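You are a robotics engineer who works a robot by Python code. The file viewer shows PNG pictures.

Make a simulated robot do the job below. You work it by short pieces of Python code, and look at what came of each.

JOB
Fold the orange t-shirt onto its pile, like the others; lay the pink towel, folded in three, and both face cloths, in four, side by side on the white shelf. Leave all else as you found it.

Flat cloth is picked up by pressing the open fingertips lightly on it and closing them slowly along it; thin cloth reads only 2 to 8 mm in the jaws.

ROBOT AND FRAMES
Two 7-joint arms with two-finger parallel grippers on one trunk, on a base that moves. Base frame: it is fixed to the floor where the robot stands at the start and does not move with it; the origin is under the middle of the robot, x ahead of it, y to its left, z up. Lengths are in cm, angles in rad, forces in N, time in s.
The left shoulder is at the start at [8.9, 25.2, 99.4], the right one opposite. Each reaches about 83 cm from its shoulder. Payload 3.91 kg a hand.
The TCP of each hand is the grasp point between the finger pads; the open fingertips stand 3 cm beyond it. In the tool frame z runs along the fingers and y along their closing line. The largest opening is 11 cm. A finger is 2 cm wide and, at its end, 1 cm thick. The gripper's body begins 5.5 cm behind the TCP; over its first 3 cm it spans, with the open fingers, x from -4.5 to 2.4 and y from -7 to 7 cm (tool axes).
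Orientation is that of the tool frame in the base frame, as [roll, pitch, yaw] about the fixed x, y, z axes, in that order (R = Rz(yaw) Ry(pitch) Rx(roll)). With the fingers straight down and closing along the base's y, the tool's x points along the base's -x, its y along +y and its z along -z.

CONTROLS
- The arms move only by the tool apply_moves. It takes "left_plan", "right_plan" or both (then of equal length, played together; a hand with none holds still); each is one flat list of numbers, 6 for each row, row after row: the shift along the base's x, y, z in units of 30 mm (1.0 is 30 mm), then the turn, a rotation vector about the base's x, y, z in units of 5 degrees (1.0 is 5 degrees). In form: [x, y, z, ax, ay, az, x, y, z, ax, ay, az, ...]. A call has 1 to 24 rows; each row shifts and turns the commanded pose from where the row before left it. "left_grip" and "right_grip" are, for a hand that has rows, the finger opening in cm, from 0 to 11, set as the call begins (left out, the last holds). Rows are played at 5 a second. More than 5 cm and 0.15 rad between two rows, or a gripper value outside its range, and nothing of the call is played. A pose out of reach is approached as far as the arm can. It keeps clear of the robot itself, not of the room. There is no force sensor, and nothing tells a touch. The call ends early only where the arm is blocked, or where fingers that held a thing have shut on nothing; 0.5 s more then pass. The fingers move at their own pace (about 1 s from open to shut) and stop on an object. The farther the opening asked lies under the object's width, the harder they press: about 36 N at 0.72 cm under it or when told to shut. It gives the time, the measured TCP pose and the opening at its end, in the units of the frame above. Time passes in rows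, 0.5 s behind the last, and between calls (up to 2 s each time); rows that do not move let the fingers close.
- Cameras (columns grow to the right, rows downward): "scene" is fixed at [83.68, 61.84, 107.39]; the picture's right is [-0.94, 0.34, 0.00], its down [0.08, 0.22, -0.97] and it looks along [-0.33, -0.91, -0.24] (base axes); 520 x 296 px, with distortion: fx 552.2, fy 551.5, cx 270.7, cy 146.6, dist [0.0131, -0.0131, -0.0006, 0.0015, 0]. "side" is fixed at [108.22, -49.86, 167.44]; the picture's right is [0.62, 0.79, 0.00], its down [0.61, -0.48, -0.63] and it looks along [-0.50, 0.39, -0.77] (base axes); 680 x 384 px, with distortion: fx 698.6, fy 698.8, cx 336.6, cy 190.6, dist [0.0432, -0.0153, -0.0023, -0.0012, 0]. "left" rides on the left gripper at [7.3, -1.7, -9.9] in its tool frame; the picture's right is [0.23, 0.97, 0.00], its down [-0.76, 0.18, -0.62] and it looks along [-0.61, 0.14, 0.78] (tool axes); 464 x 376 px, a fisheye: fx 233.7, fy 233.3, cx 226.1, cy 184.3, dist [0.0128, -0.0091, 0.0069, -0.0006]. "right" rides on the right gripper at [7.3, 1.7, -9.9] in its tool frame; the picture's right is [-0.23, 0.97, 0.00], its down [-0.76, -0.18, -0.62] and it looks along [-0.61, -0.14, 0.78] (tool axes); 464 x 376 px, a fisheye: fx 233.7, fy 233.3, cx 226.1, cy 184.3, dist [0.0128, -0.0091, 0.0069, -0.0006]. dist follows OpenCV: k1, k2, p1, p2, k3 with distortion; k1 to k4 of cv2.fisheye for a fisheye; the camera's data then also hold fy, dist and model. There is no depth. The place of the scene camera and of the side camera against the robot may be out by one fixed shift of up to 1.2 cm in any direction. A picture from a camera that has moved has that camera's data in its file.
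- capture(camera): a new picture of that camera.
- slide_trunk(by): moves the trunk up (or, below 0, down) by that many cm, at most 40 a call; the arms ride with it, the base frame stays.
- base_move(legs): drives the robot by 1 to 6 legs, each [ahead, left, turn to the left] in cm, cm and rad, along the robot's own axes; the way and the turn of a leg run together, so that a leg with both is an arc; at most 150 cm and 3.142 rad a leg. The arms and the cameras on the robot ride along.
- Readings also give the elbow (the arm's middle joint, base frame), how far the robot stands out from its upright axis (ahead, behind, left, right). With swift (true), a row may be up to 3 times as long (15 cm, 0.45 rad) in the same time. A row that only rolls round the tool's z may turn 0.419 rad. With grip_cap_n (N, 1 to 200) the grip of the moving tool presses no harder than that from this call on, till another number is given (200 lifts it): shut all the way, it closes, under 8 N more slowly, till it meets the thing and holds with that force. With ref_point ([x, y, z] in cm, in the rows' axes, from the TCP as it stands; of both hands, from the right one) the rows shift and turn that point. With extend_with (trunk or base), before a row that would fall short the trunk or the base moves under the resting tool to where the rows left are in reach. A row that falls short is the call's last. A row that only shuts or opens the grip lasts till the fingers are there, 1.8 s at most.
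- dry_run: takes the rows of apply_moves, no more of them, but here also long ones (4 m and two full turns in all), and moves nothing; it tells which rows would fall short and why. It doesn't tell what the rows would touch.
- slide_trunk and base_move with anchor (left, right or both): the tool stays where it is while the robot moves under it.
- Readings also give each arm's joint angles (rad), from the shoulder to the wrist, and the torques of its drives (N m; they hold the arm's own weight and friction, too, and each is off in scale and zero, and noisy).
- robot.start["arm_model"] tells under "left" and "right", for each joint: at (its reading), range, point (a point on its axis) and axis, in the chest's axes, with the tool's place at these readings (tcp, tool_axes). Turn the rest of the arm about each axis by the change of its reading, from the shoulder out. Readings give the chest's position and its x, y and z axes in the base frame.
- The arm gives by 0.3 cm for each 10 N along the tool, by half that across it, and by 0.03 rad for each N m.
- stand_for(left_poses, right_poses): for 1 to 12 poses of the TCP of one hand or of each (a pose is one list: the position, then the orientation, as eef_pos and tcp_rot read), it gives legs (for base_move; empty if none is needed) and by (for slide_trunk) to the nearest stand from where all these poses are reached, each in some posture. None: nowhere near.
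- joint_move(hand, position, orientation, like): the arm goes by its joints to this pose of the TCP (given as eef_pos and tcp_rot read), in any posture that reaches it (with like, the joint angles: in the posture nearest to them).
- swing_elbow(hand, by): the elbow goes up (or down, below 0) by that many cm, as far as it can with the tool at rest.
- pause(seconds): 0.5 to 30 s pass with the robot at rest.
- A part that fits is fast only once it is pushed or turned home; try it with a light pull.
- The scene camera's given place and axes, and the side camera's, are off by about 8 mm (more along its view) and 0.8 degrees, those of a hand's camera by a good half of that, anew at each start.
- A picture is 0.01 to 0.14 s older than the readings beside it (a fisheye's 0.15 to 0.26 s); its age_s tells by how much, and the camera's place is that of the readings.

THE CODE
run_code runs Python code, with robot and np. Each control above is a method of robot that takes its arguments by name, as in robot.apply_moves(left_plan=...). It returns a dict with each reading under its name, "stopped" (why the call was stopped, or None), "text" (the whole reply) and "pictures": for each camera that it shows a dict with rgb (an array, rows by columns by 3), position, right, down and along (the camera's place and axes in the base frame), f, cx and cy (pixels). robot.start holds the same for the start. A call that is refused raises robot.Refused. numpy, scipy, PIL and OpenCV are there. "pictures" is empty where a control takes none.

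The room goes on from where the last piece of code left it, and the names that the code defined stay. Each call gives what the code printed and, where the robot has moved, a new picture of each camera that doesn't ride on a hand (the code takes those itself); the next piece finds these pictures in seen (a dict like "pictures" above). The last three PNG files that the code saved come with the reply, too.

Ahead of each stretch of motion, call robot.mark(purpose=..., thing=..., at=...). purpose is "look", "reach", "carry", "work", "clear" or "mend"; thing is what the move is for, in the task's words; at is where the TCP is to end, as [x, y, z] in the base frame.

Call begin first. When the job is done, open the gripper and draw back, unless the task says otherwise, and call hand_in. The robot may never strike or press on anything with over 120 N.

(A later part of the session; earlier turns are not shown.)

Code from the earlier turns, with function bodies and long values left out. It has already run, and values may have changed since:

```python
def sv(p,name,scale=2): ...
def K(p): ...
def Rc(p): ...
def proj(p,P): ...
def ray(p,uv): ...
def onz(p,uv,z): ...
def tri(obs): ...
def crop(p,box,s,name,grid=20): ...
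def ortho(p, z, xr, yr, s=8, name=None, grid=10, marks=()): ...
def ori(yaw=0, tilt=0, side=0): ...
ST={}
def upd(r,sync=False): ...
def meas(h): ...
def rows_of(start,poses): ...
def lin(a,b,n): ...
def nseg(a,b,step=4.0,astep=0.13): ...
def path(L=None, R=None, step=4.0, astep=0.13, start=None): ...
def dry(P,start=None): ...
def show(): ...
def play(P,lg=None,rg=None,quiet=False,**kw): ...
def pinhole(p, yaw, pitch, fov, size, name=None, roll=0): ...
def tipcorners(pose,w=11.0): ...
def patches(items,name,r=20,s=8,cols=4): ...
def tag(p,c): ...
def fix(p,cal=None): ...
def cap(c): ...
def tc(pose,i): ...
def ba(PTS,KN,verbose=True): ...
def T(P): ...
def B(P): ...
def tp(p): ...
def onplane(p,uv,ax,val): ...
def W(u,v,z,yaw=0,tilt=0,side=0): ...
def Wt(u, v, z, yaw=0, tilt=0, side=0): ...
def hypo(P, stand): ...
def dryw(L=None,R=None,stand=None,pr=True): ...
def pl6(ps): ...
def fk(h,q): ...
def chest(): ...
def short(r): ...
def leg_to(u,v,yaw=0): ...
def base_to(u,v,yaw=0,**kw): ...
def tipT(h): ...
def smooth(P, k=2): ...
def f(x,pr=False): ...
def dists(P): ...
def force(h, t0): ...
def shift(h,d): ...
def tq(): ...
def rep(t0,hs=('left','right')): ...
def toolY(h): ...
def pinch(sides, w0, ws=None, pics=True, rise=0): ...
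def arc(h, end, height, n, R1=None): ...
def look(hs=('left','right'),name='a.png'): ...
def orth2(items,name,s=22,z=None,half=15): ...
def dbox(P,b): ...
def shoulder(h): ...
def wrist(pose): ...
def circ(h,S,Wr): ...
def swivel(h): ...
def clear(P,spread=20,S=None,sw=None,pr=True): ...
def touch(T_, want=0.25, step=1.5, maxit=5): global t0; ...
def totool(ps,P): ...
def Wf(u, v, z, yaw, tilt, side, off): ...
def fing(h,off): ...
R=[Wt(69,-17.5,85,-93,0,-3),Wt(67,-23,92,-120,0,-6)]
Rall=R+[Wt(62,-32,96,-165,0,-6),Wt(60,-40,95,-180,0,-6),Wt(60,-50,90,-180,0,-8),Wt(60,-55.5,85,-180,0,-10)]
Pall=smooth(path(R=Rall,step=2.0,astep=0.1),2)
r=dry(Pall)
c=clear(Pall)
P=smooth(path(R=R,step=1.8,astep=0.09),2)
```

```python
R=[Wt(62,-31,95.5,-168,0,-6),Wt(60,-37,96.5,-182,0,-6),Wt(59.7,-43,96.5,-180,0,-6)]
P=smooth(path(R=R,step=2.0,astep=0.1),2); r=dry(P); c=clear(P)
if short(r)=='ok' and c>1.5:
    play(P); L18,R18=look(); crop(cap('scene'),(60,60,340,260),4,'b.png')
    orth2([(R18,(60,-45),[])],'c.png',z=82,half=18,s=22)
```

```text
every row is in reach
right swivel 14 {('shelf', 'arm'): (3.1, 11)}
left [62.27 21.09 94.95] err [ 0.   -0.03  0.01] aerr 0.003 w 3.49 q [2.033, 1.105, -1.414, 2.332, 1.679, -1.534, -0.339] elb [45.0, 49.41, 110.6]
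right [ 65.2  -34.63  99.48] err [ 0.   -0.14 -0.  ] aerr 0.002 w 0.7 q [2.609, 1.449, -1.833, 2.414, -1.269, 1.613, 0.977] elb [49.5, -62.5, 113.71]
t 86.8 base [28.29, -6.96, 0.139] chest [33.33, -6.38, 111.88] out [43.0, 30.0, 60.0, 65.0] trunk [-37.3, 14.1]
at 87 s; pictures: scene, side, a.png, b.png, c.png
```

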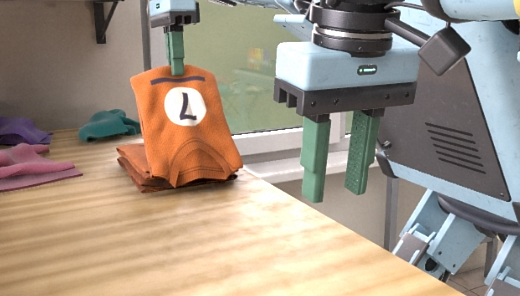

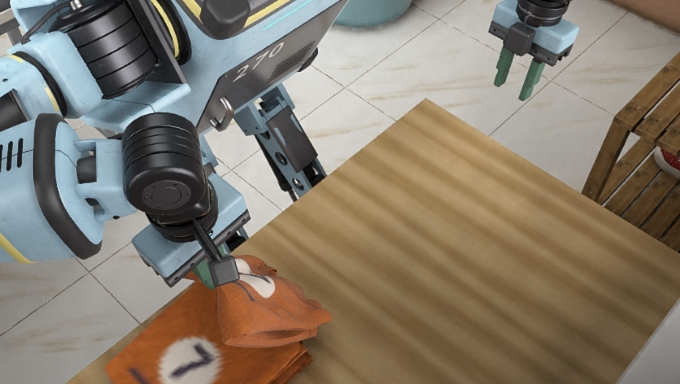

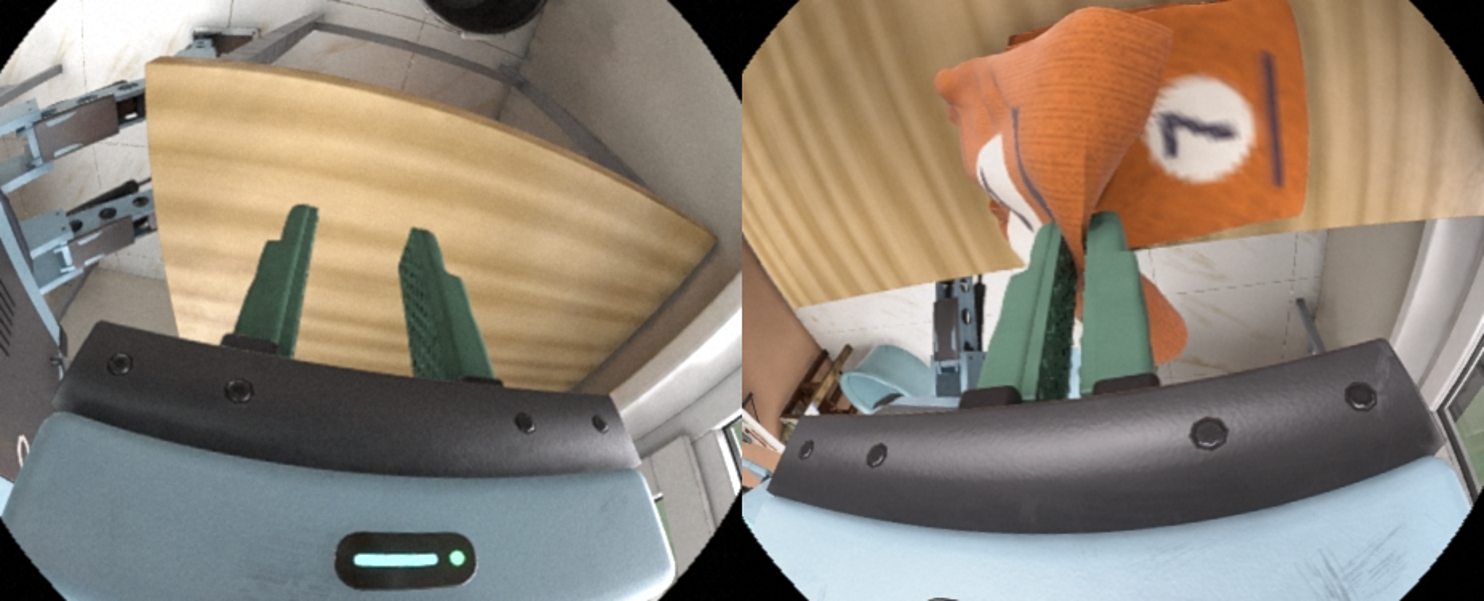

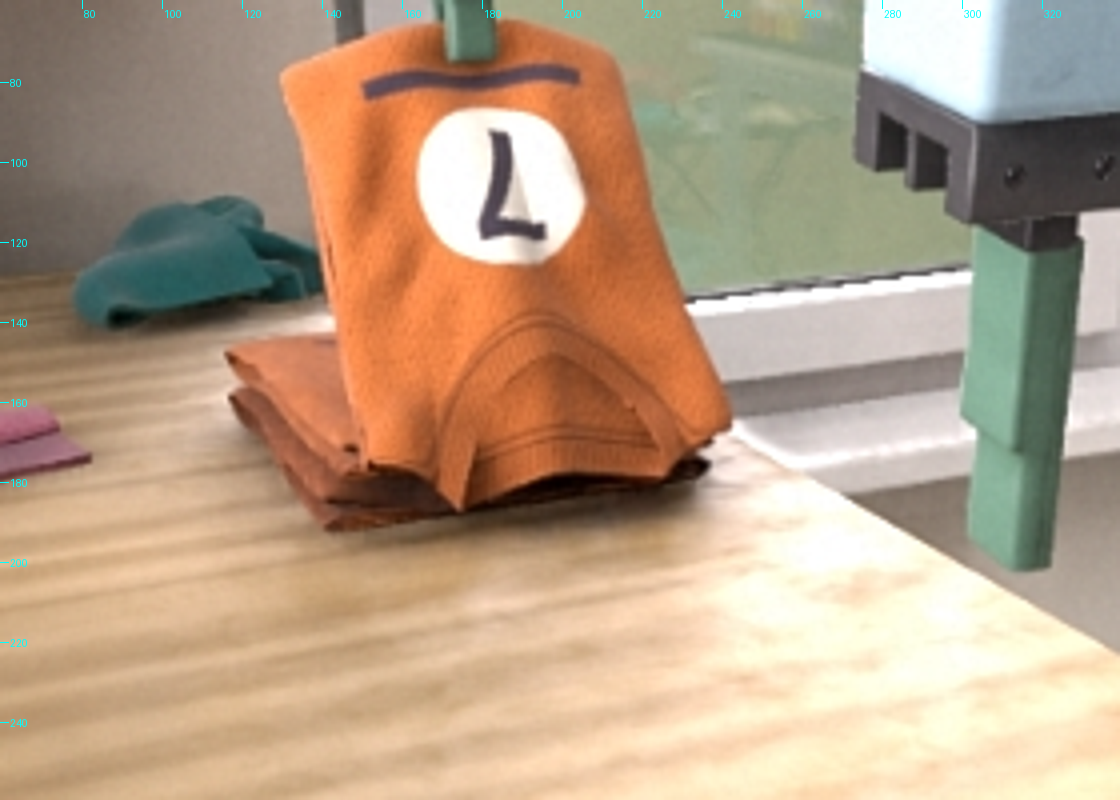

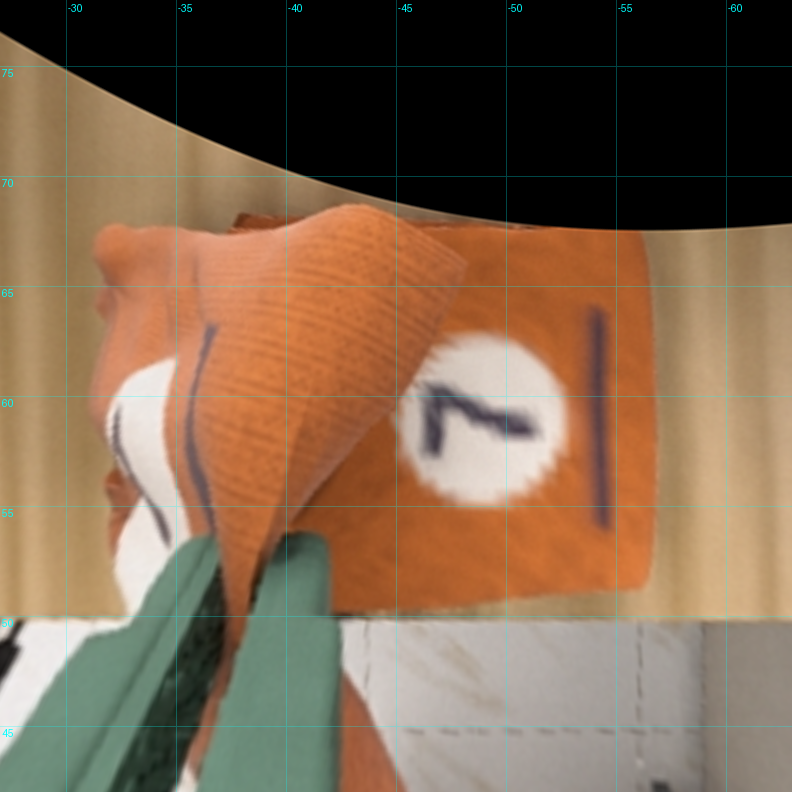

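```python
R=[Wt(59.6,-48.5,94.5,-180,0,-6),Wt(59.5,-52.3,90,-179,0,-6),Wt(59.5,-54.2,86,-178.5,0,-6),Wt(59.5,-54.4,83.9,-178.5,0,-6)]
P=smooth(path(R=R,step=1.8,astep=0.1),1); r=dry(P); c=clear(P)
if short(r)=='ok' and c>1.5:
    t0=tq(); play(P); rep(t0,['right']); L19,R19=look(); crop(cap('scene'),(80,90,280,210),6,'b.png')
    orth2([(cap('side'),(60,-45),[]),(R19,(60,-45),[])],'c.png',z=84,half=16,s=20)
```

```text
every row is in reach
right swivel -3 {}
left [62.27 21.1  94.95] err [ 0.   -0.02  0.01] aerr 0.000 w 3.49 q [2.037, 1.105, -1.414, 2.332, 1.681, -1.536, -0.339] elb [45.01, 49.4, 110.5]
right [ 66.56 -45.83  86.91] err [-0.05 -0.02  0.03] aerr 0.002 w 0.7 q [2.388, 1.737, -2.021, 2.244, -1.609, 1.438, 0.489] elb [40.9, -64.31, 108.7]
t 90.6 base [28.29, -6.96, 0.139] chest [33.32, -6.38, 111.8] out [43.0, 30.0, 60.0, 65.0] trunk [-37.3, 14.1]
  right tip [ 59.46 -54.42  83.93] dz 0.03 F [11.   1.9 -5.1] w 0.7;
at 91 s; pictures: scene, side, a.png, b.png, c.png
```

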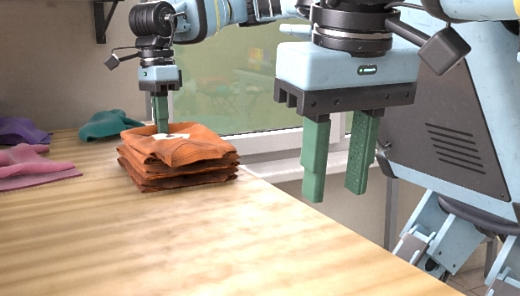

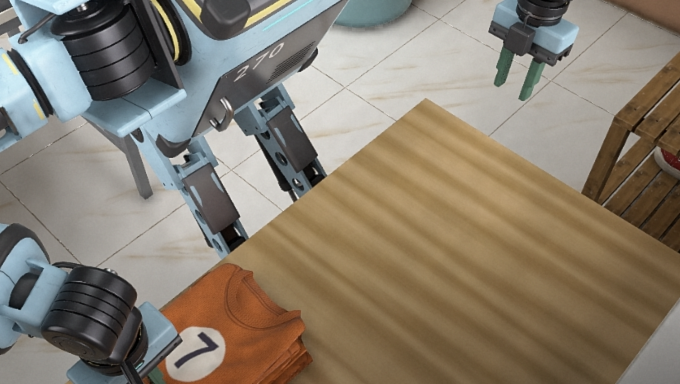

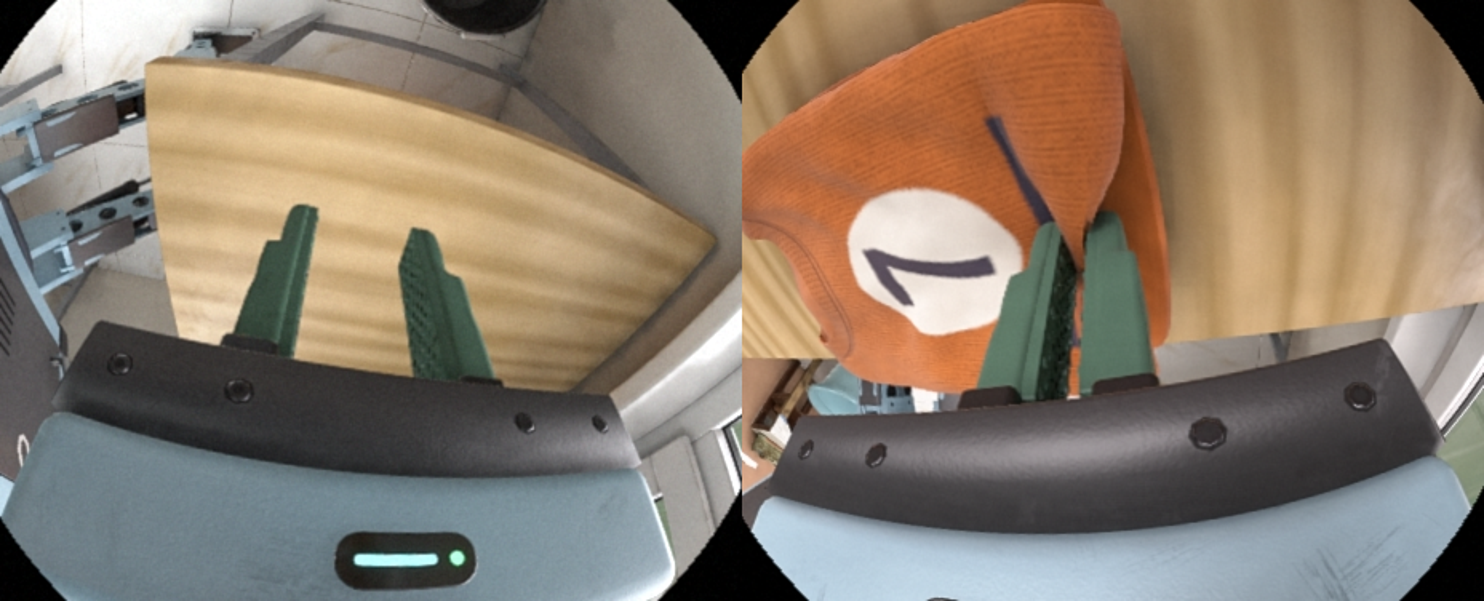

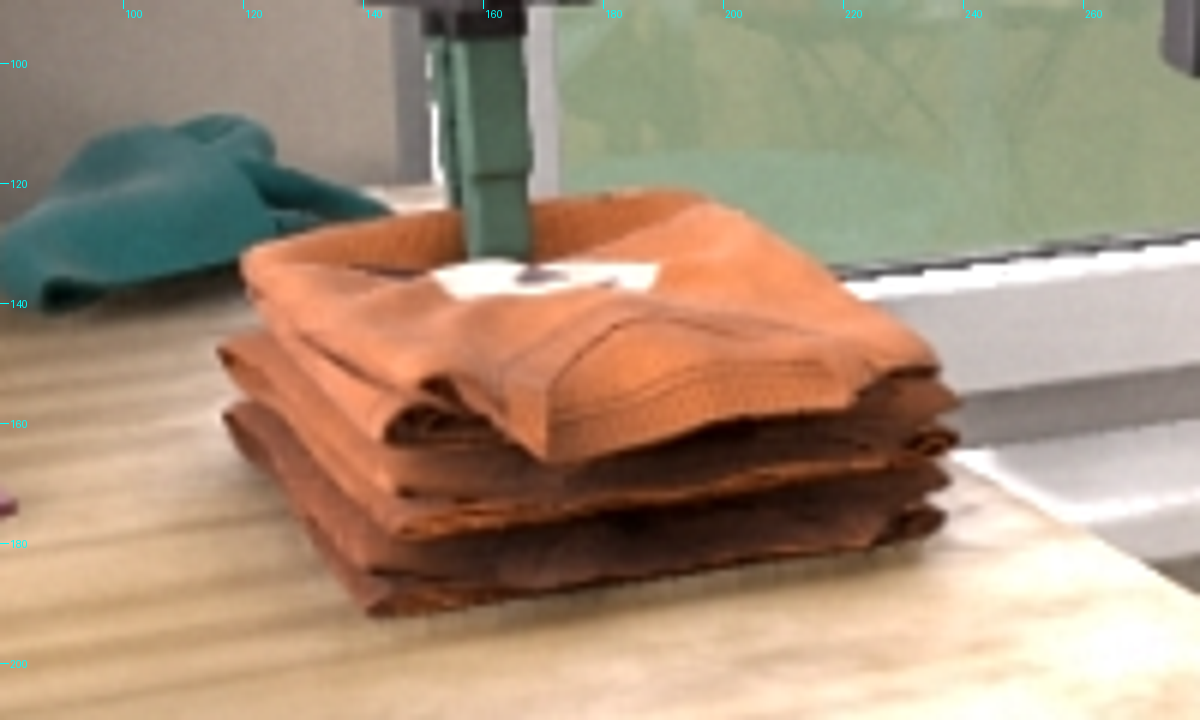

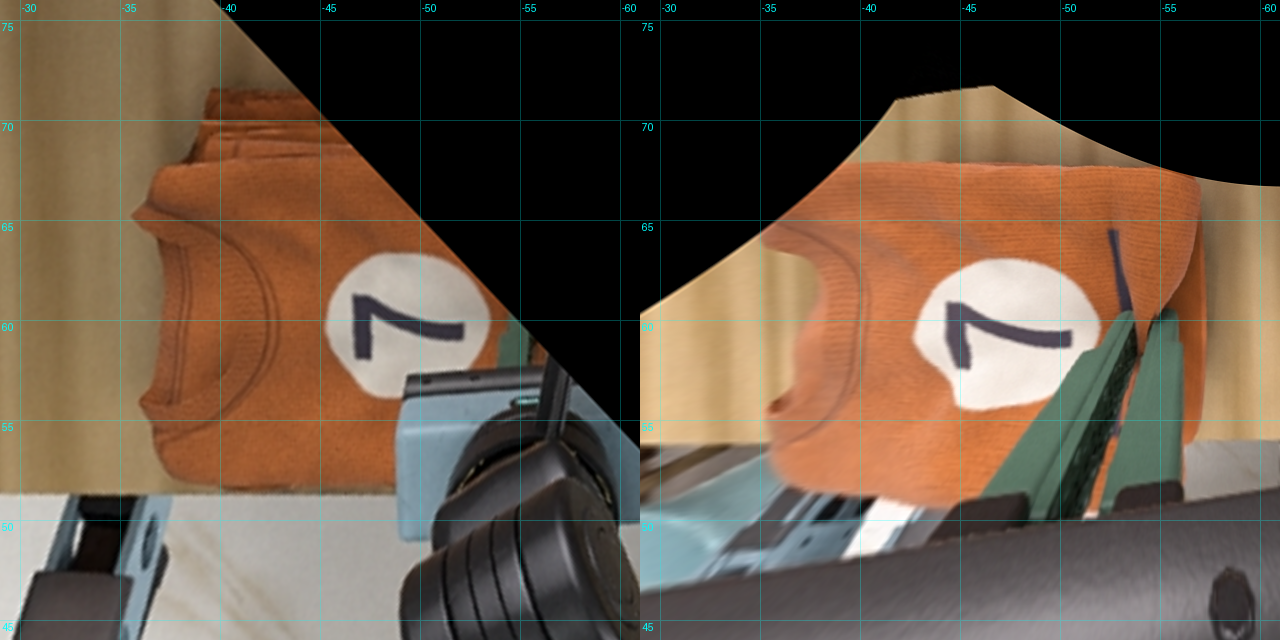

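```python
play(path(R=[shift('right',[0,-0.8,-0.4])],step=0.6),quiet=True)
robot.mark(purpose='clear',thing='orange t-shirt on its pile',at=[float(x) for x in B([61,-56.5,95])])
play(path(R=[shift('right',[0,-1.8,0])],step=0.9),rg=4.4,quiet=True)
P=path(R=[Wt(59.8,-57.2,88,-178,0,-4),Wt(62,-56,92,-170,0,0)],step=2.5); r=dry(P); c=clear(P)
if short(r)=='ok' and c>1.5:
    play(P); L20,R20=look(); crop(cap('scene'),(0,90,280,210),5,'b.png')
    orth2([(cap('side'),(60,-45),[]),(R20,(60,-48),[])],'c.png',z=84,half=16,s=20)
```

```text
every row is in reach
right swivel 2 {}
left [62.27 21.09 94.95] err [ 0.   -0.03  0.01] aerr 0.001 w 3.49 q [2.037, 1.105, -1.412, 2.332, 1.681, -1.536, -0.339] elb [45.01, 49.4, 110.5]
right [ 69.2  -46.77  95.01] err [-0.06 -0.04  0.01] aerr 0.007 w 4.42 q [2.498, 1.646, -1.862, 2.194, -1.518, 1.693, 0.386] elb [43.99, -64.1, 110.19]
t 93.7 base [28.28, -6.96, 0.138] chest [33.32, -6.39, 111.8] out [46.0, 30.0, 60.0, 65.0] trunk [-37.3, 14.1]
at 94 s; pictures: scene, side, a.png, b.png, c.png
```

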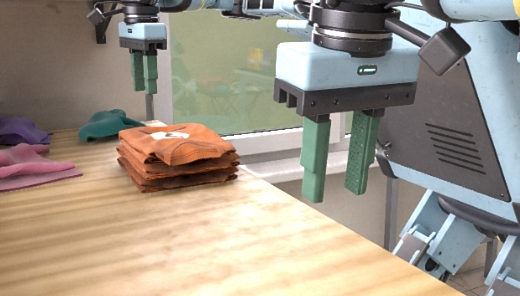

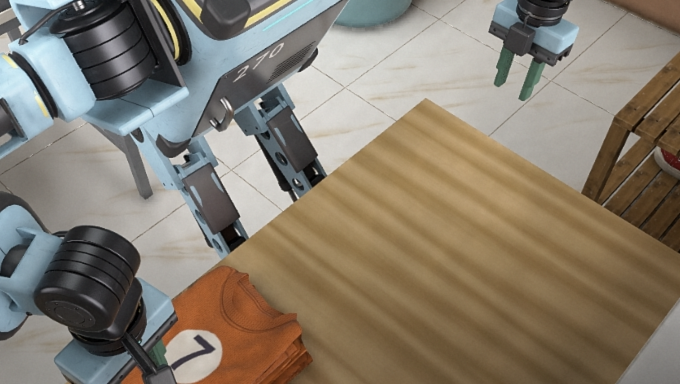

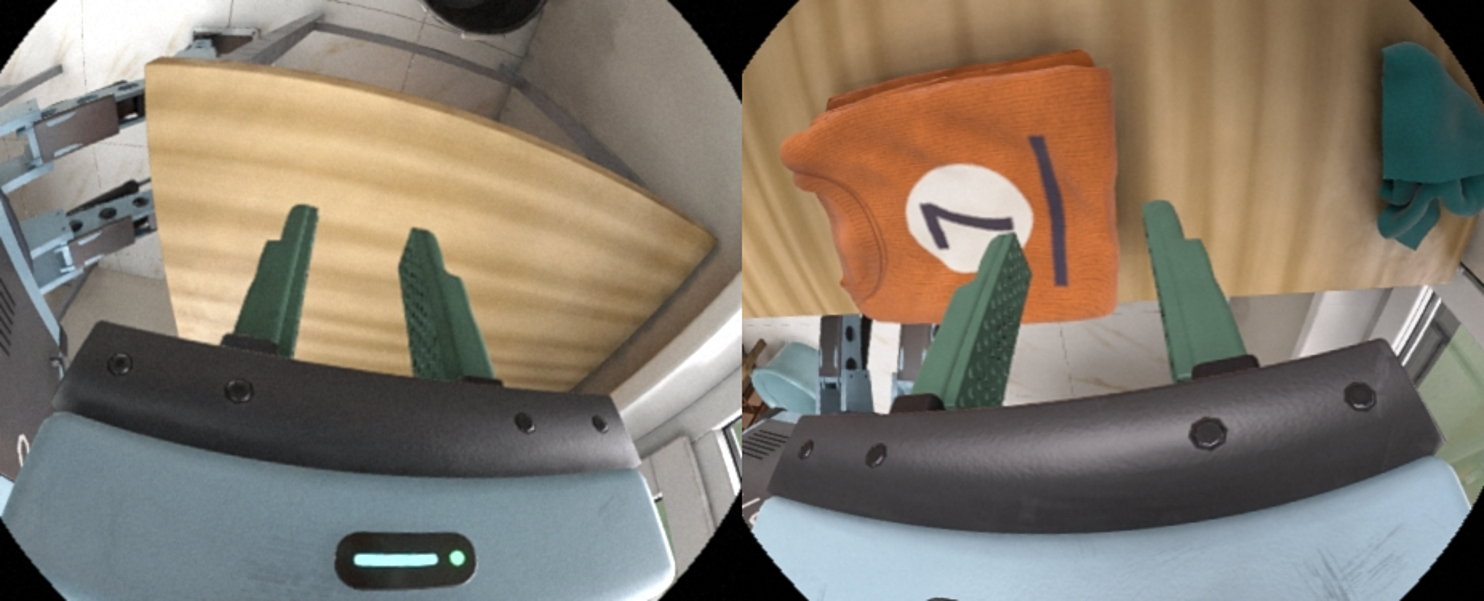

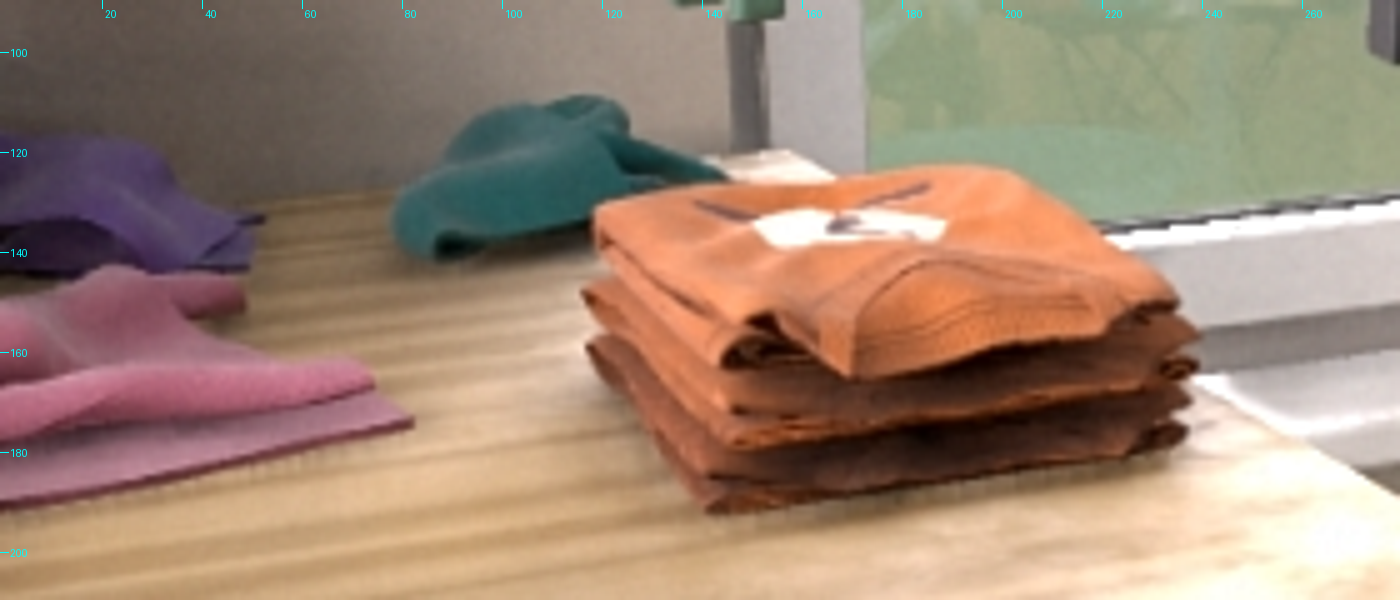

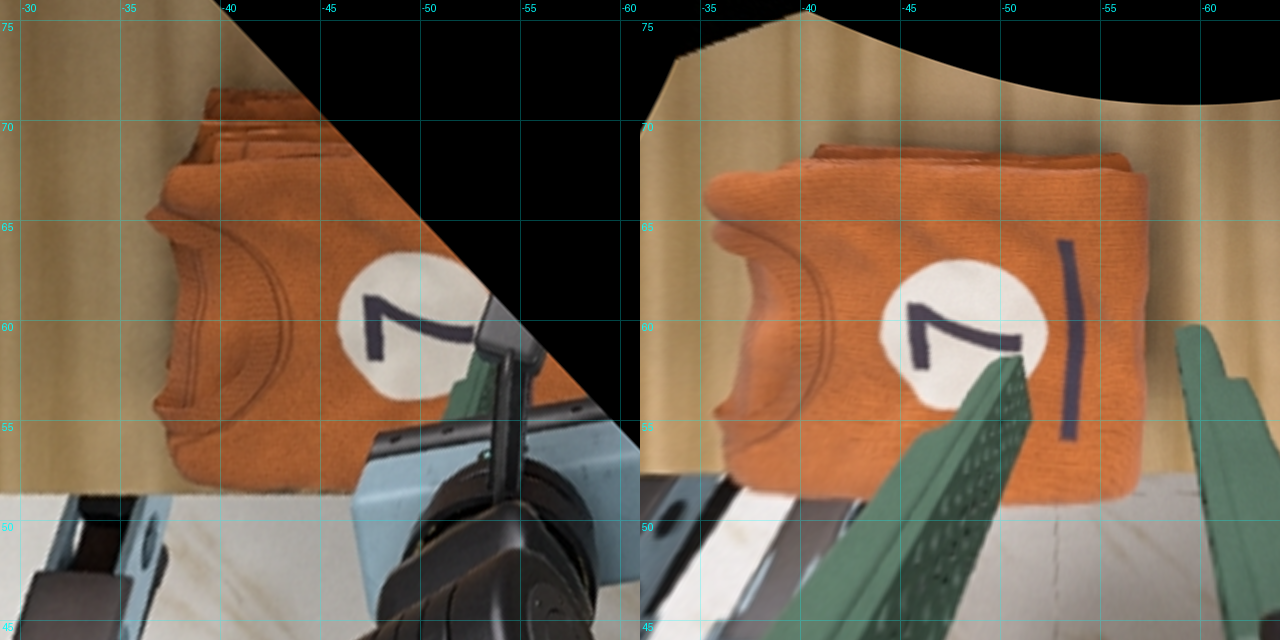

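```python
R=[Wt(70,-47,95,-140,4,0),Wt(83,-48,96,-90,14,0)]
P=smooth(path(R=R,step=3.0,astep=0.14),2); r=dry(P); c=clear(P)
if short(r)=='ok' and c>1.5:
    robot.mark(purpose='reach',thing='pink towel, its free edge',at=[float(x) for x in B([83,-52,81.3])])
    play(P); R21=cap('right'); crop(R21,(0,0,464,300),3,'a.png')
    ortho(tp(R21),78.3,(50,112),(-105,-35),17,'b.png',grid=5)
```

```text
every row is in reach
right swivel -5 {('shelf', 'arm'): (3.1, 7)}
left [62.28 21.1  94.95] err [ 0.01 -0.02  0.01] aerr 0.001 w 3.49 q [2.032, 1.105, -1.415, 2.332, 1.676, -1.534, -0.339] elb [45.0, 49.42, 110.61]
right [ 88.79 -35.23  98.88] err [-0.03 -0.09 -0.03] aerr 0.004 w 4.42 q [2.41, 0.85, -1.874, 1.55, -1.546, 1.677, -0.918] elb [64.71, -50.69, 117.99]
t 96.6 base [28.29, -6.96, 0.139] chest [33.31, -6.39, 111.96] out [62.0, 30.0, 60.0, 56.0] trunk [-37.3, 14.1]
at 97 s; pictures: scene, side, a.png, b.png
```

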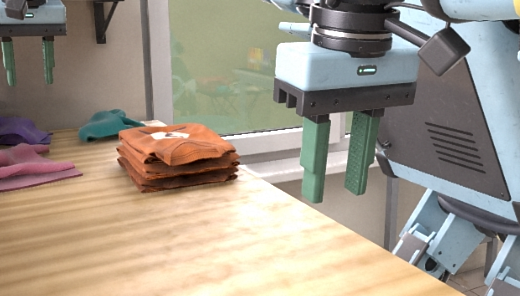

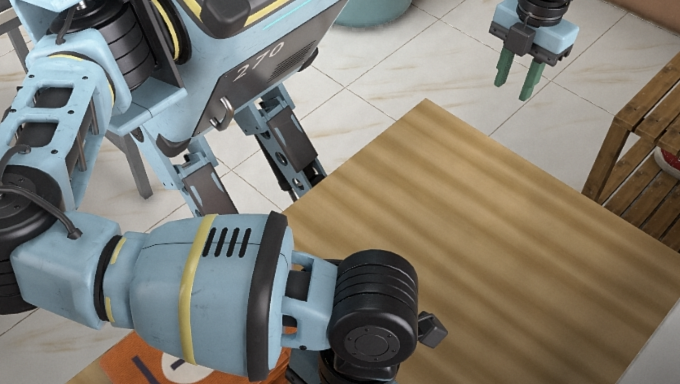

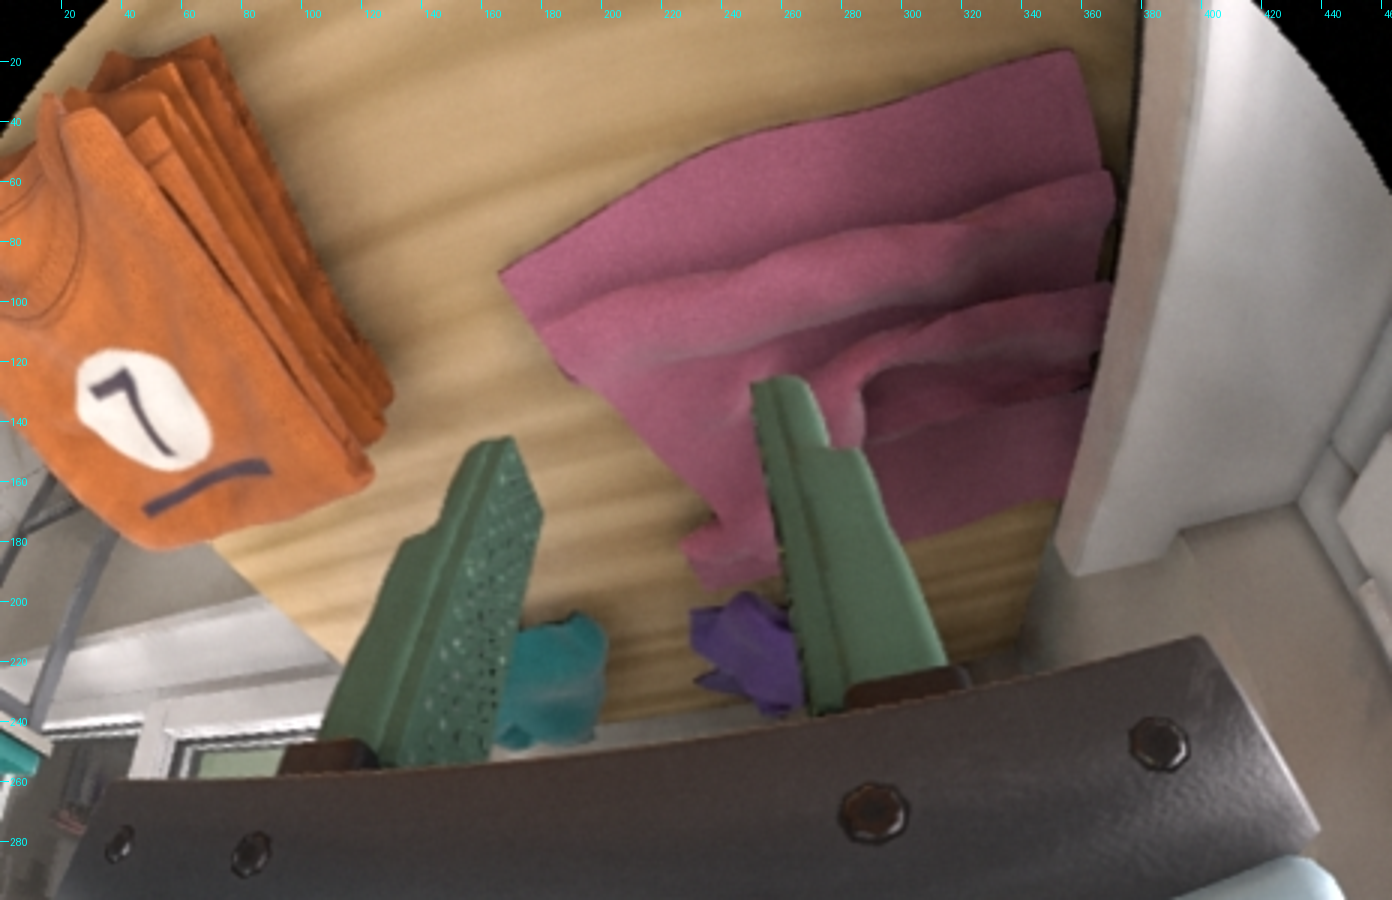

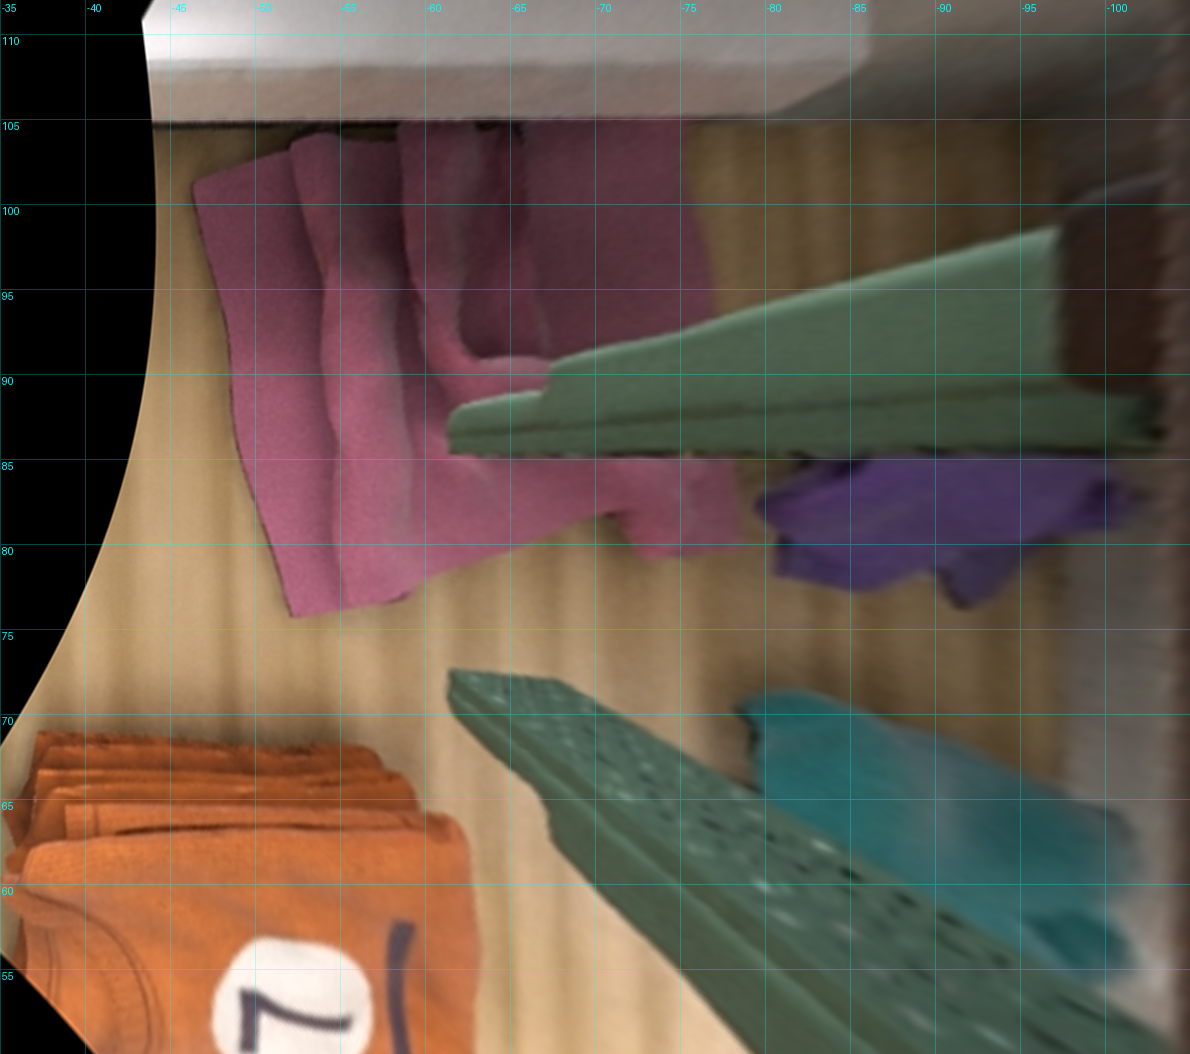

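```python
Rpre=[Wt(87,-50,88,-145,4,0),Wt(88.5,-50.8,83,-173,0,0)]
Rall=Rpre+[Wt(88.5,-50.8,78,-173),Wt(87,-42,90,-173,0,10),Wt(85,-30,106,-160,0,22),Wt(87,-18,120,-120,0,33),Wt(92,-11.5,122,-90,0,36),Wt(75,-11.5,100,-90,0,22),Wt(56,-11.5,80,-90,0,5)]
Pall=smooth(path(R=Rall,step=3.0,astep=0.14),1); r=dry(Pall); c=clear(Pall)
P=smooth(path(R=Rpre,step=3.0,astep=0.14),2)
if clear(P)>1.0:
    play(P,rg=3.2); R22=cap('right'); crop(R22,(0,0,464,300),3,'a.png')
    orth2([(R22,(88,-52),[(88.7,-49.2),(88.3,-52.4)])],'b.png',z=78.3,half=14,s=28)
```

```text
every row is in reach
right swivel 10 {('sill', 'hand'): (3.1, 13)}
right swivel 10 {}
left [62.27 21.1  94.96] err [ 0.   -0.02  0.02] aerr 0.001 w 3.49 q [2.033, 1.105, -1.415, 2.332, 1.677, -1.534, -0.339] elb [45.0, 49.42, 110.61]
right [ 94.65 -37.84  86.  ] err [-0.11  0.02  0.  ] aerr 0.004 w 3.23 q [2.129, 0.801, -1.864, 1.166, -1.435, 1.346, 0.222] elb [66.6, -49.19, 111.3]
t 99.3 base [28.29, -6.96, 0.139] chest [33.32, -6.39, 111.92] out [72.0, 30.0, 60.0, 54.0] trunk [-37.3, 14.1]
at 99 s; pictures: scene, side, a.png, b.png
```

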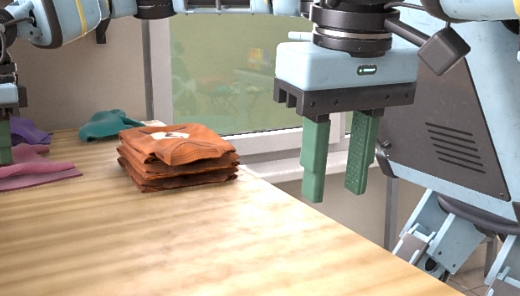

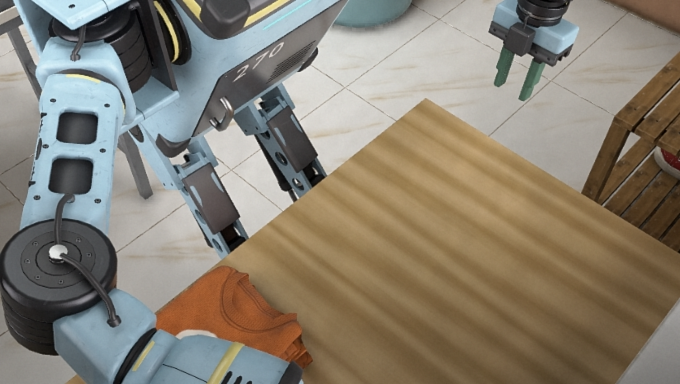

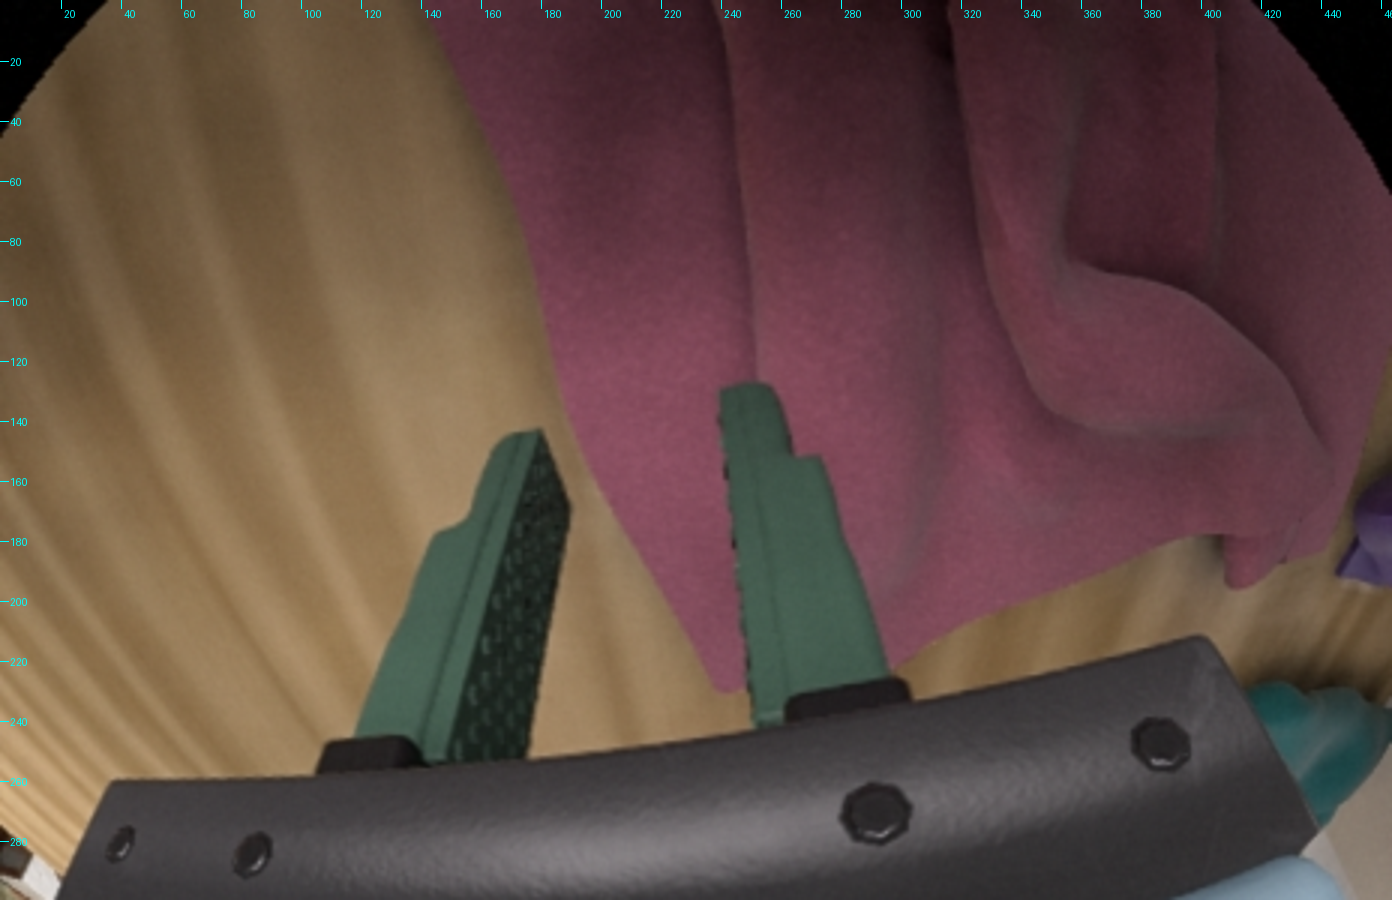

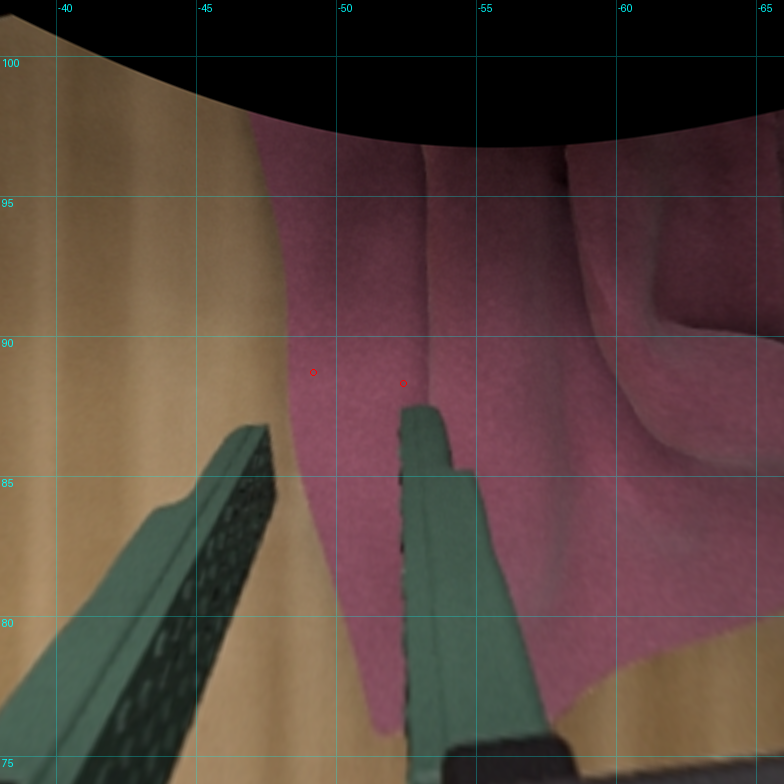

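```python
touch({'right':Wt(88.5,-50.5,78.1,-175,0)},want=0.22)
print(T(toolY('right')).round(2))
pinch({'right':0},3.2,[2.2,1.2,0])
```

```text
right tip [ 88.45 -50.54  78.38] dz 0.28 F [-2.5 -0.7  7.6] w 3.23;
[ 0.09 -1.    0.  ]
  right tip [ 88.48 -50.54  78.39] dz 0.29 F [ 0.9 -1.6  5.6] w 2.05;
  right tip [ 88.49 -50.51  78.4 ] dz 0.30 F [ 2.4 -0.8  5.4] w 1.18;
  right tip [ 88.49 -50.51  78.4 ] dz 0.30 F [ 1.4 -0.9  5.3] w 0.42;
at 107 s; pictures: scene, side, p.png
```

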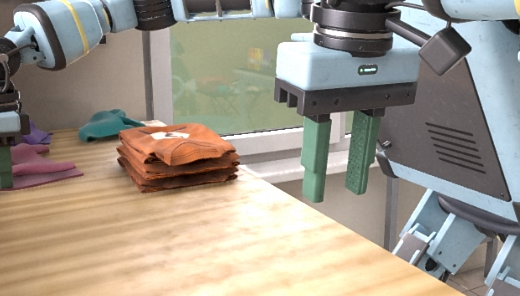

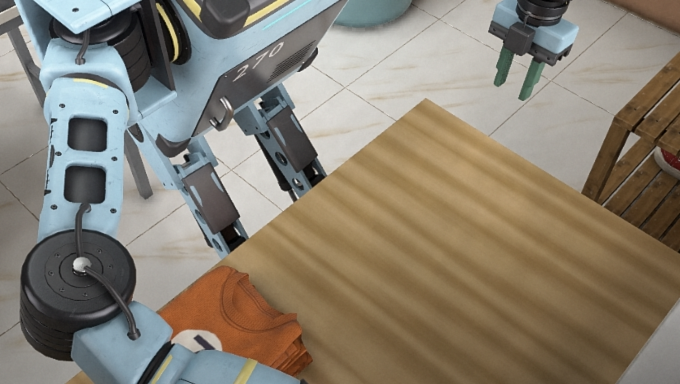

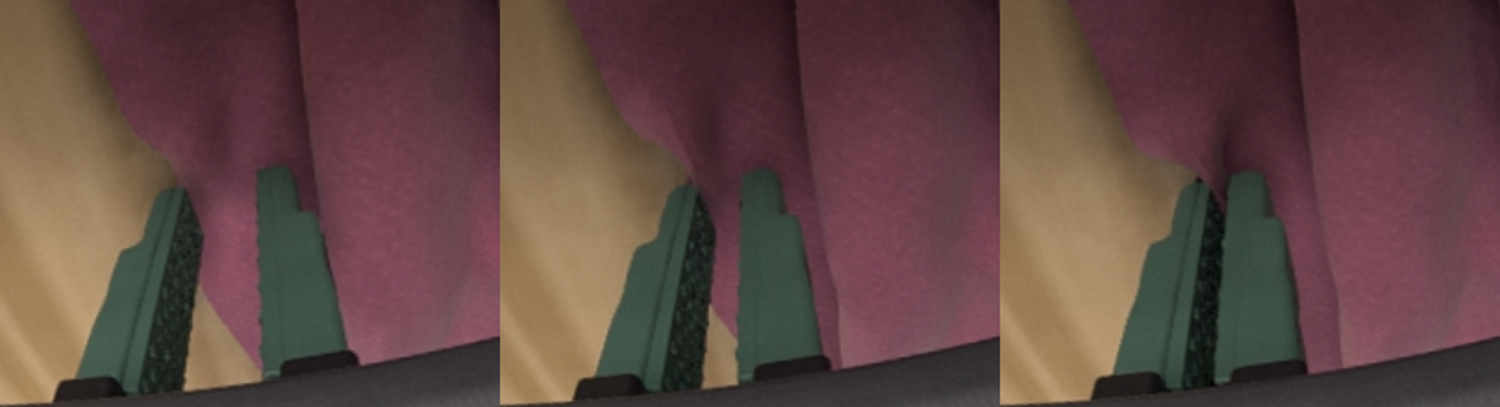

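```python
R=[Wt(85,-45,81,-175,0,4),Wt(83,-35,95,-173,0,14),Wt(84,-24,112,-160,0,26)]
P=smooth(path(R=R,step=3.0,astep=0.14),2); r=dry(P); c=clear(P)
if short(r)=='ok' and c>1:
    robot.mark(purpose='carry',thing='pink towel, to spread it on the free table',at=[float(x) for x in B([56,-11.5,83])])
    play(P); look()
```

```text
every row is in reach
right swivel 17 {('sill', 'hand'): (4.1, 1)}
left [62.3  21.07 94.95] err [ 0.03 -0.05  0.01] aerr 0.001 w 3.49 q [2.033, 1.105, -1.415, 2.332, 1.677, -1.534, -0.339] elb [45.0, 49.42, 110.61]
right [ 85.86 -10.84 114.68] err [-0.06 -0.05 -0.02] aerr 0.005 w 0.38 q [2.635, 0.187, -1.801, 1.243, -1.388, 1.916, 0.586] elb [67.3, -30.3, 127.91]
t 110.8 base [28.29, -6.97, 0.139] chest [33.33, -6.41, 111.9] out [65.0, 30.0, 60.0, 36.0] trunk [-37.3, 14.1]
at 111 s; pictures: scene, side, a.png
```

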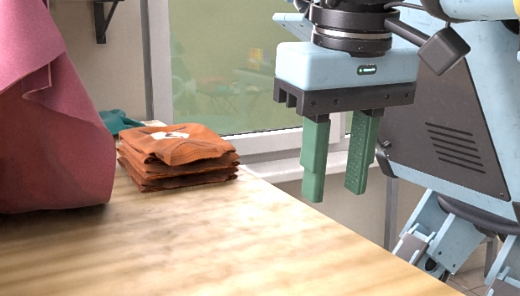

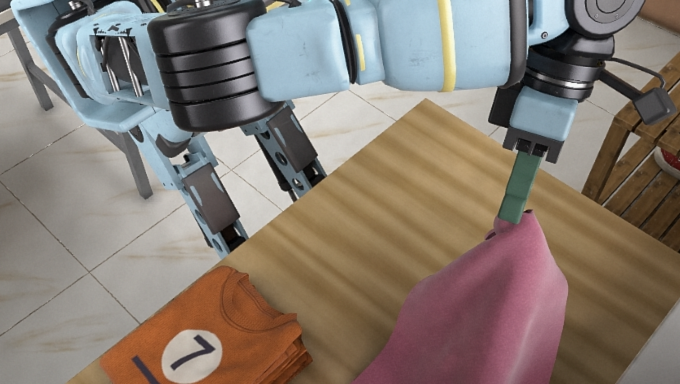

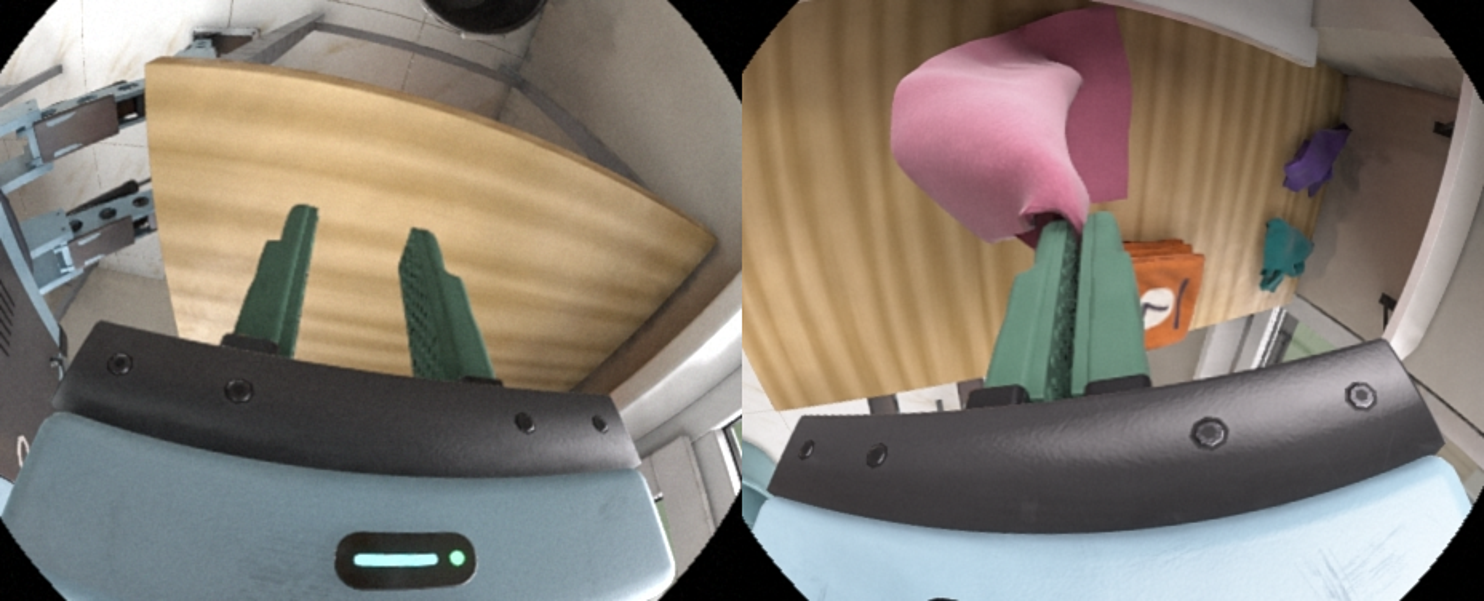

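```python
R23=cap('right'); ortho(tp(R23),78.3,(60,110),(-70,0),16,'a.png',grid=5)
SC5=cap('scene'); crop(SC5,(0,0,200,240),4,'b.png')
print(onz(tp(SC5),[(2,213),(105,203)],78.3))
```

```text
[[ 91.27523995 -36.0969847   78.3       ]
 [ 76.69346451 -33.38550463  78.3       ]]
at 112 s; pictures: a.png, b.png
```

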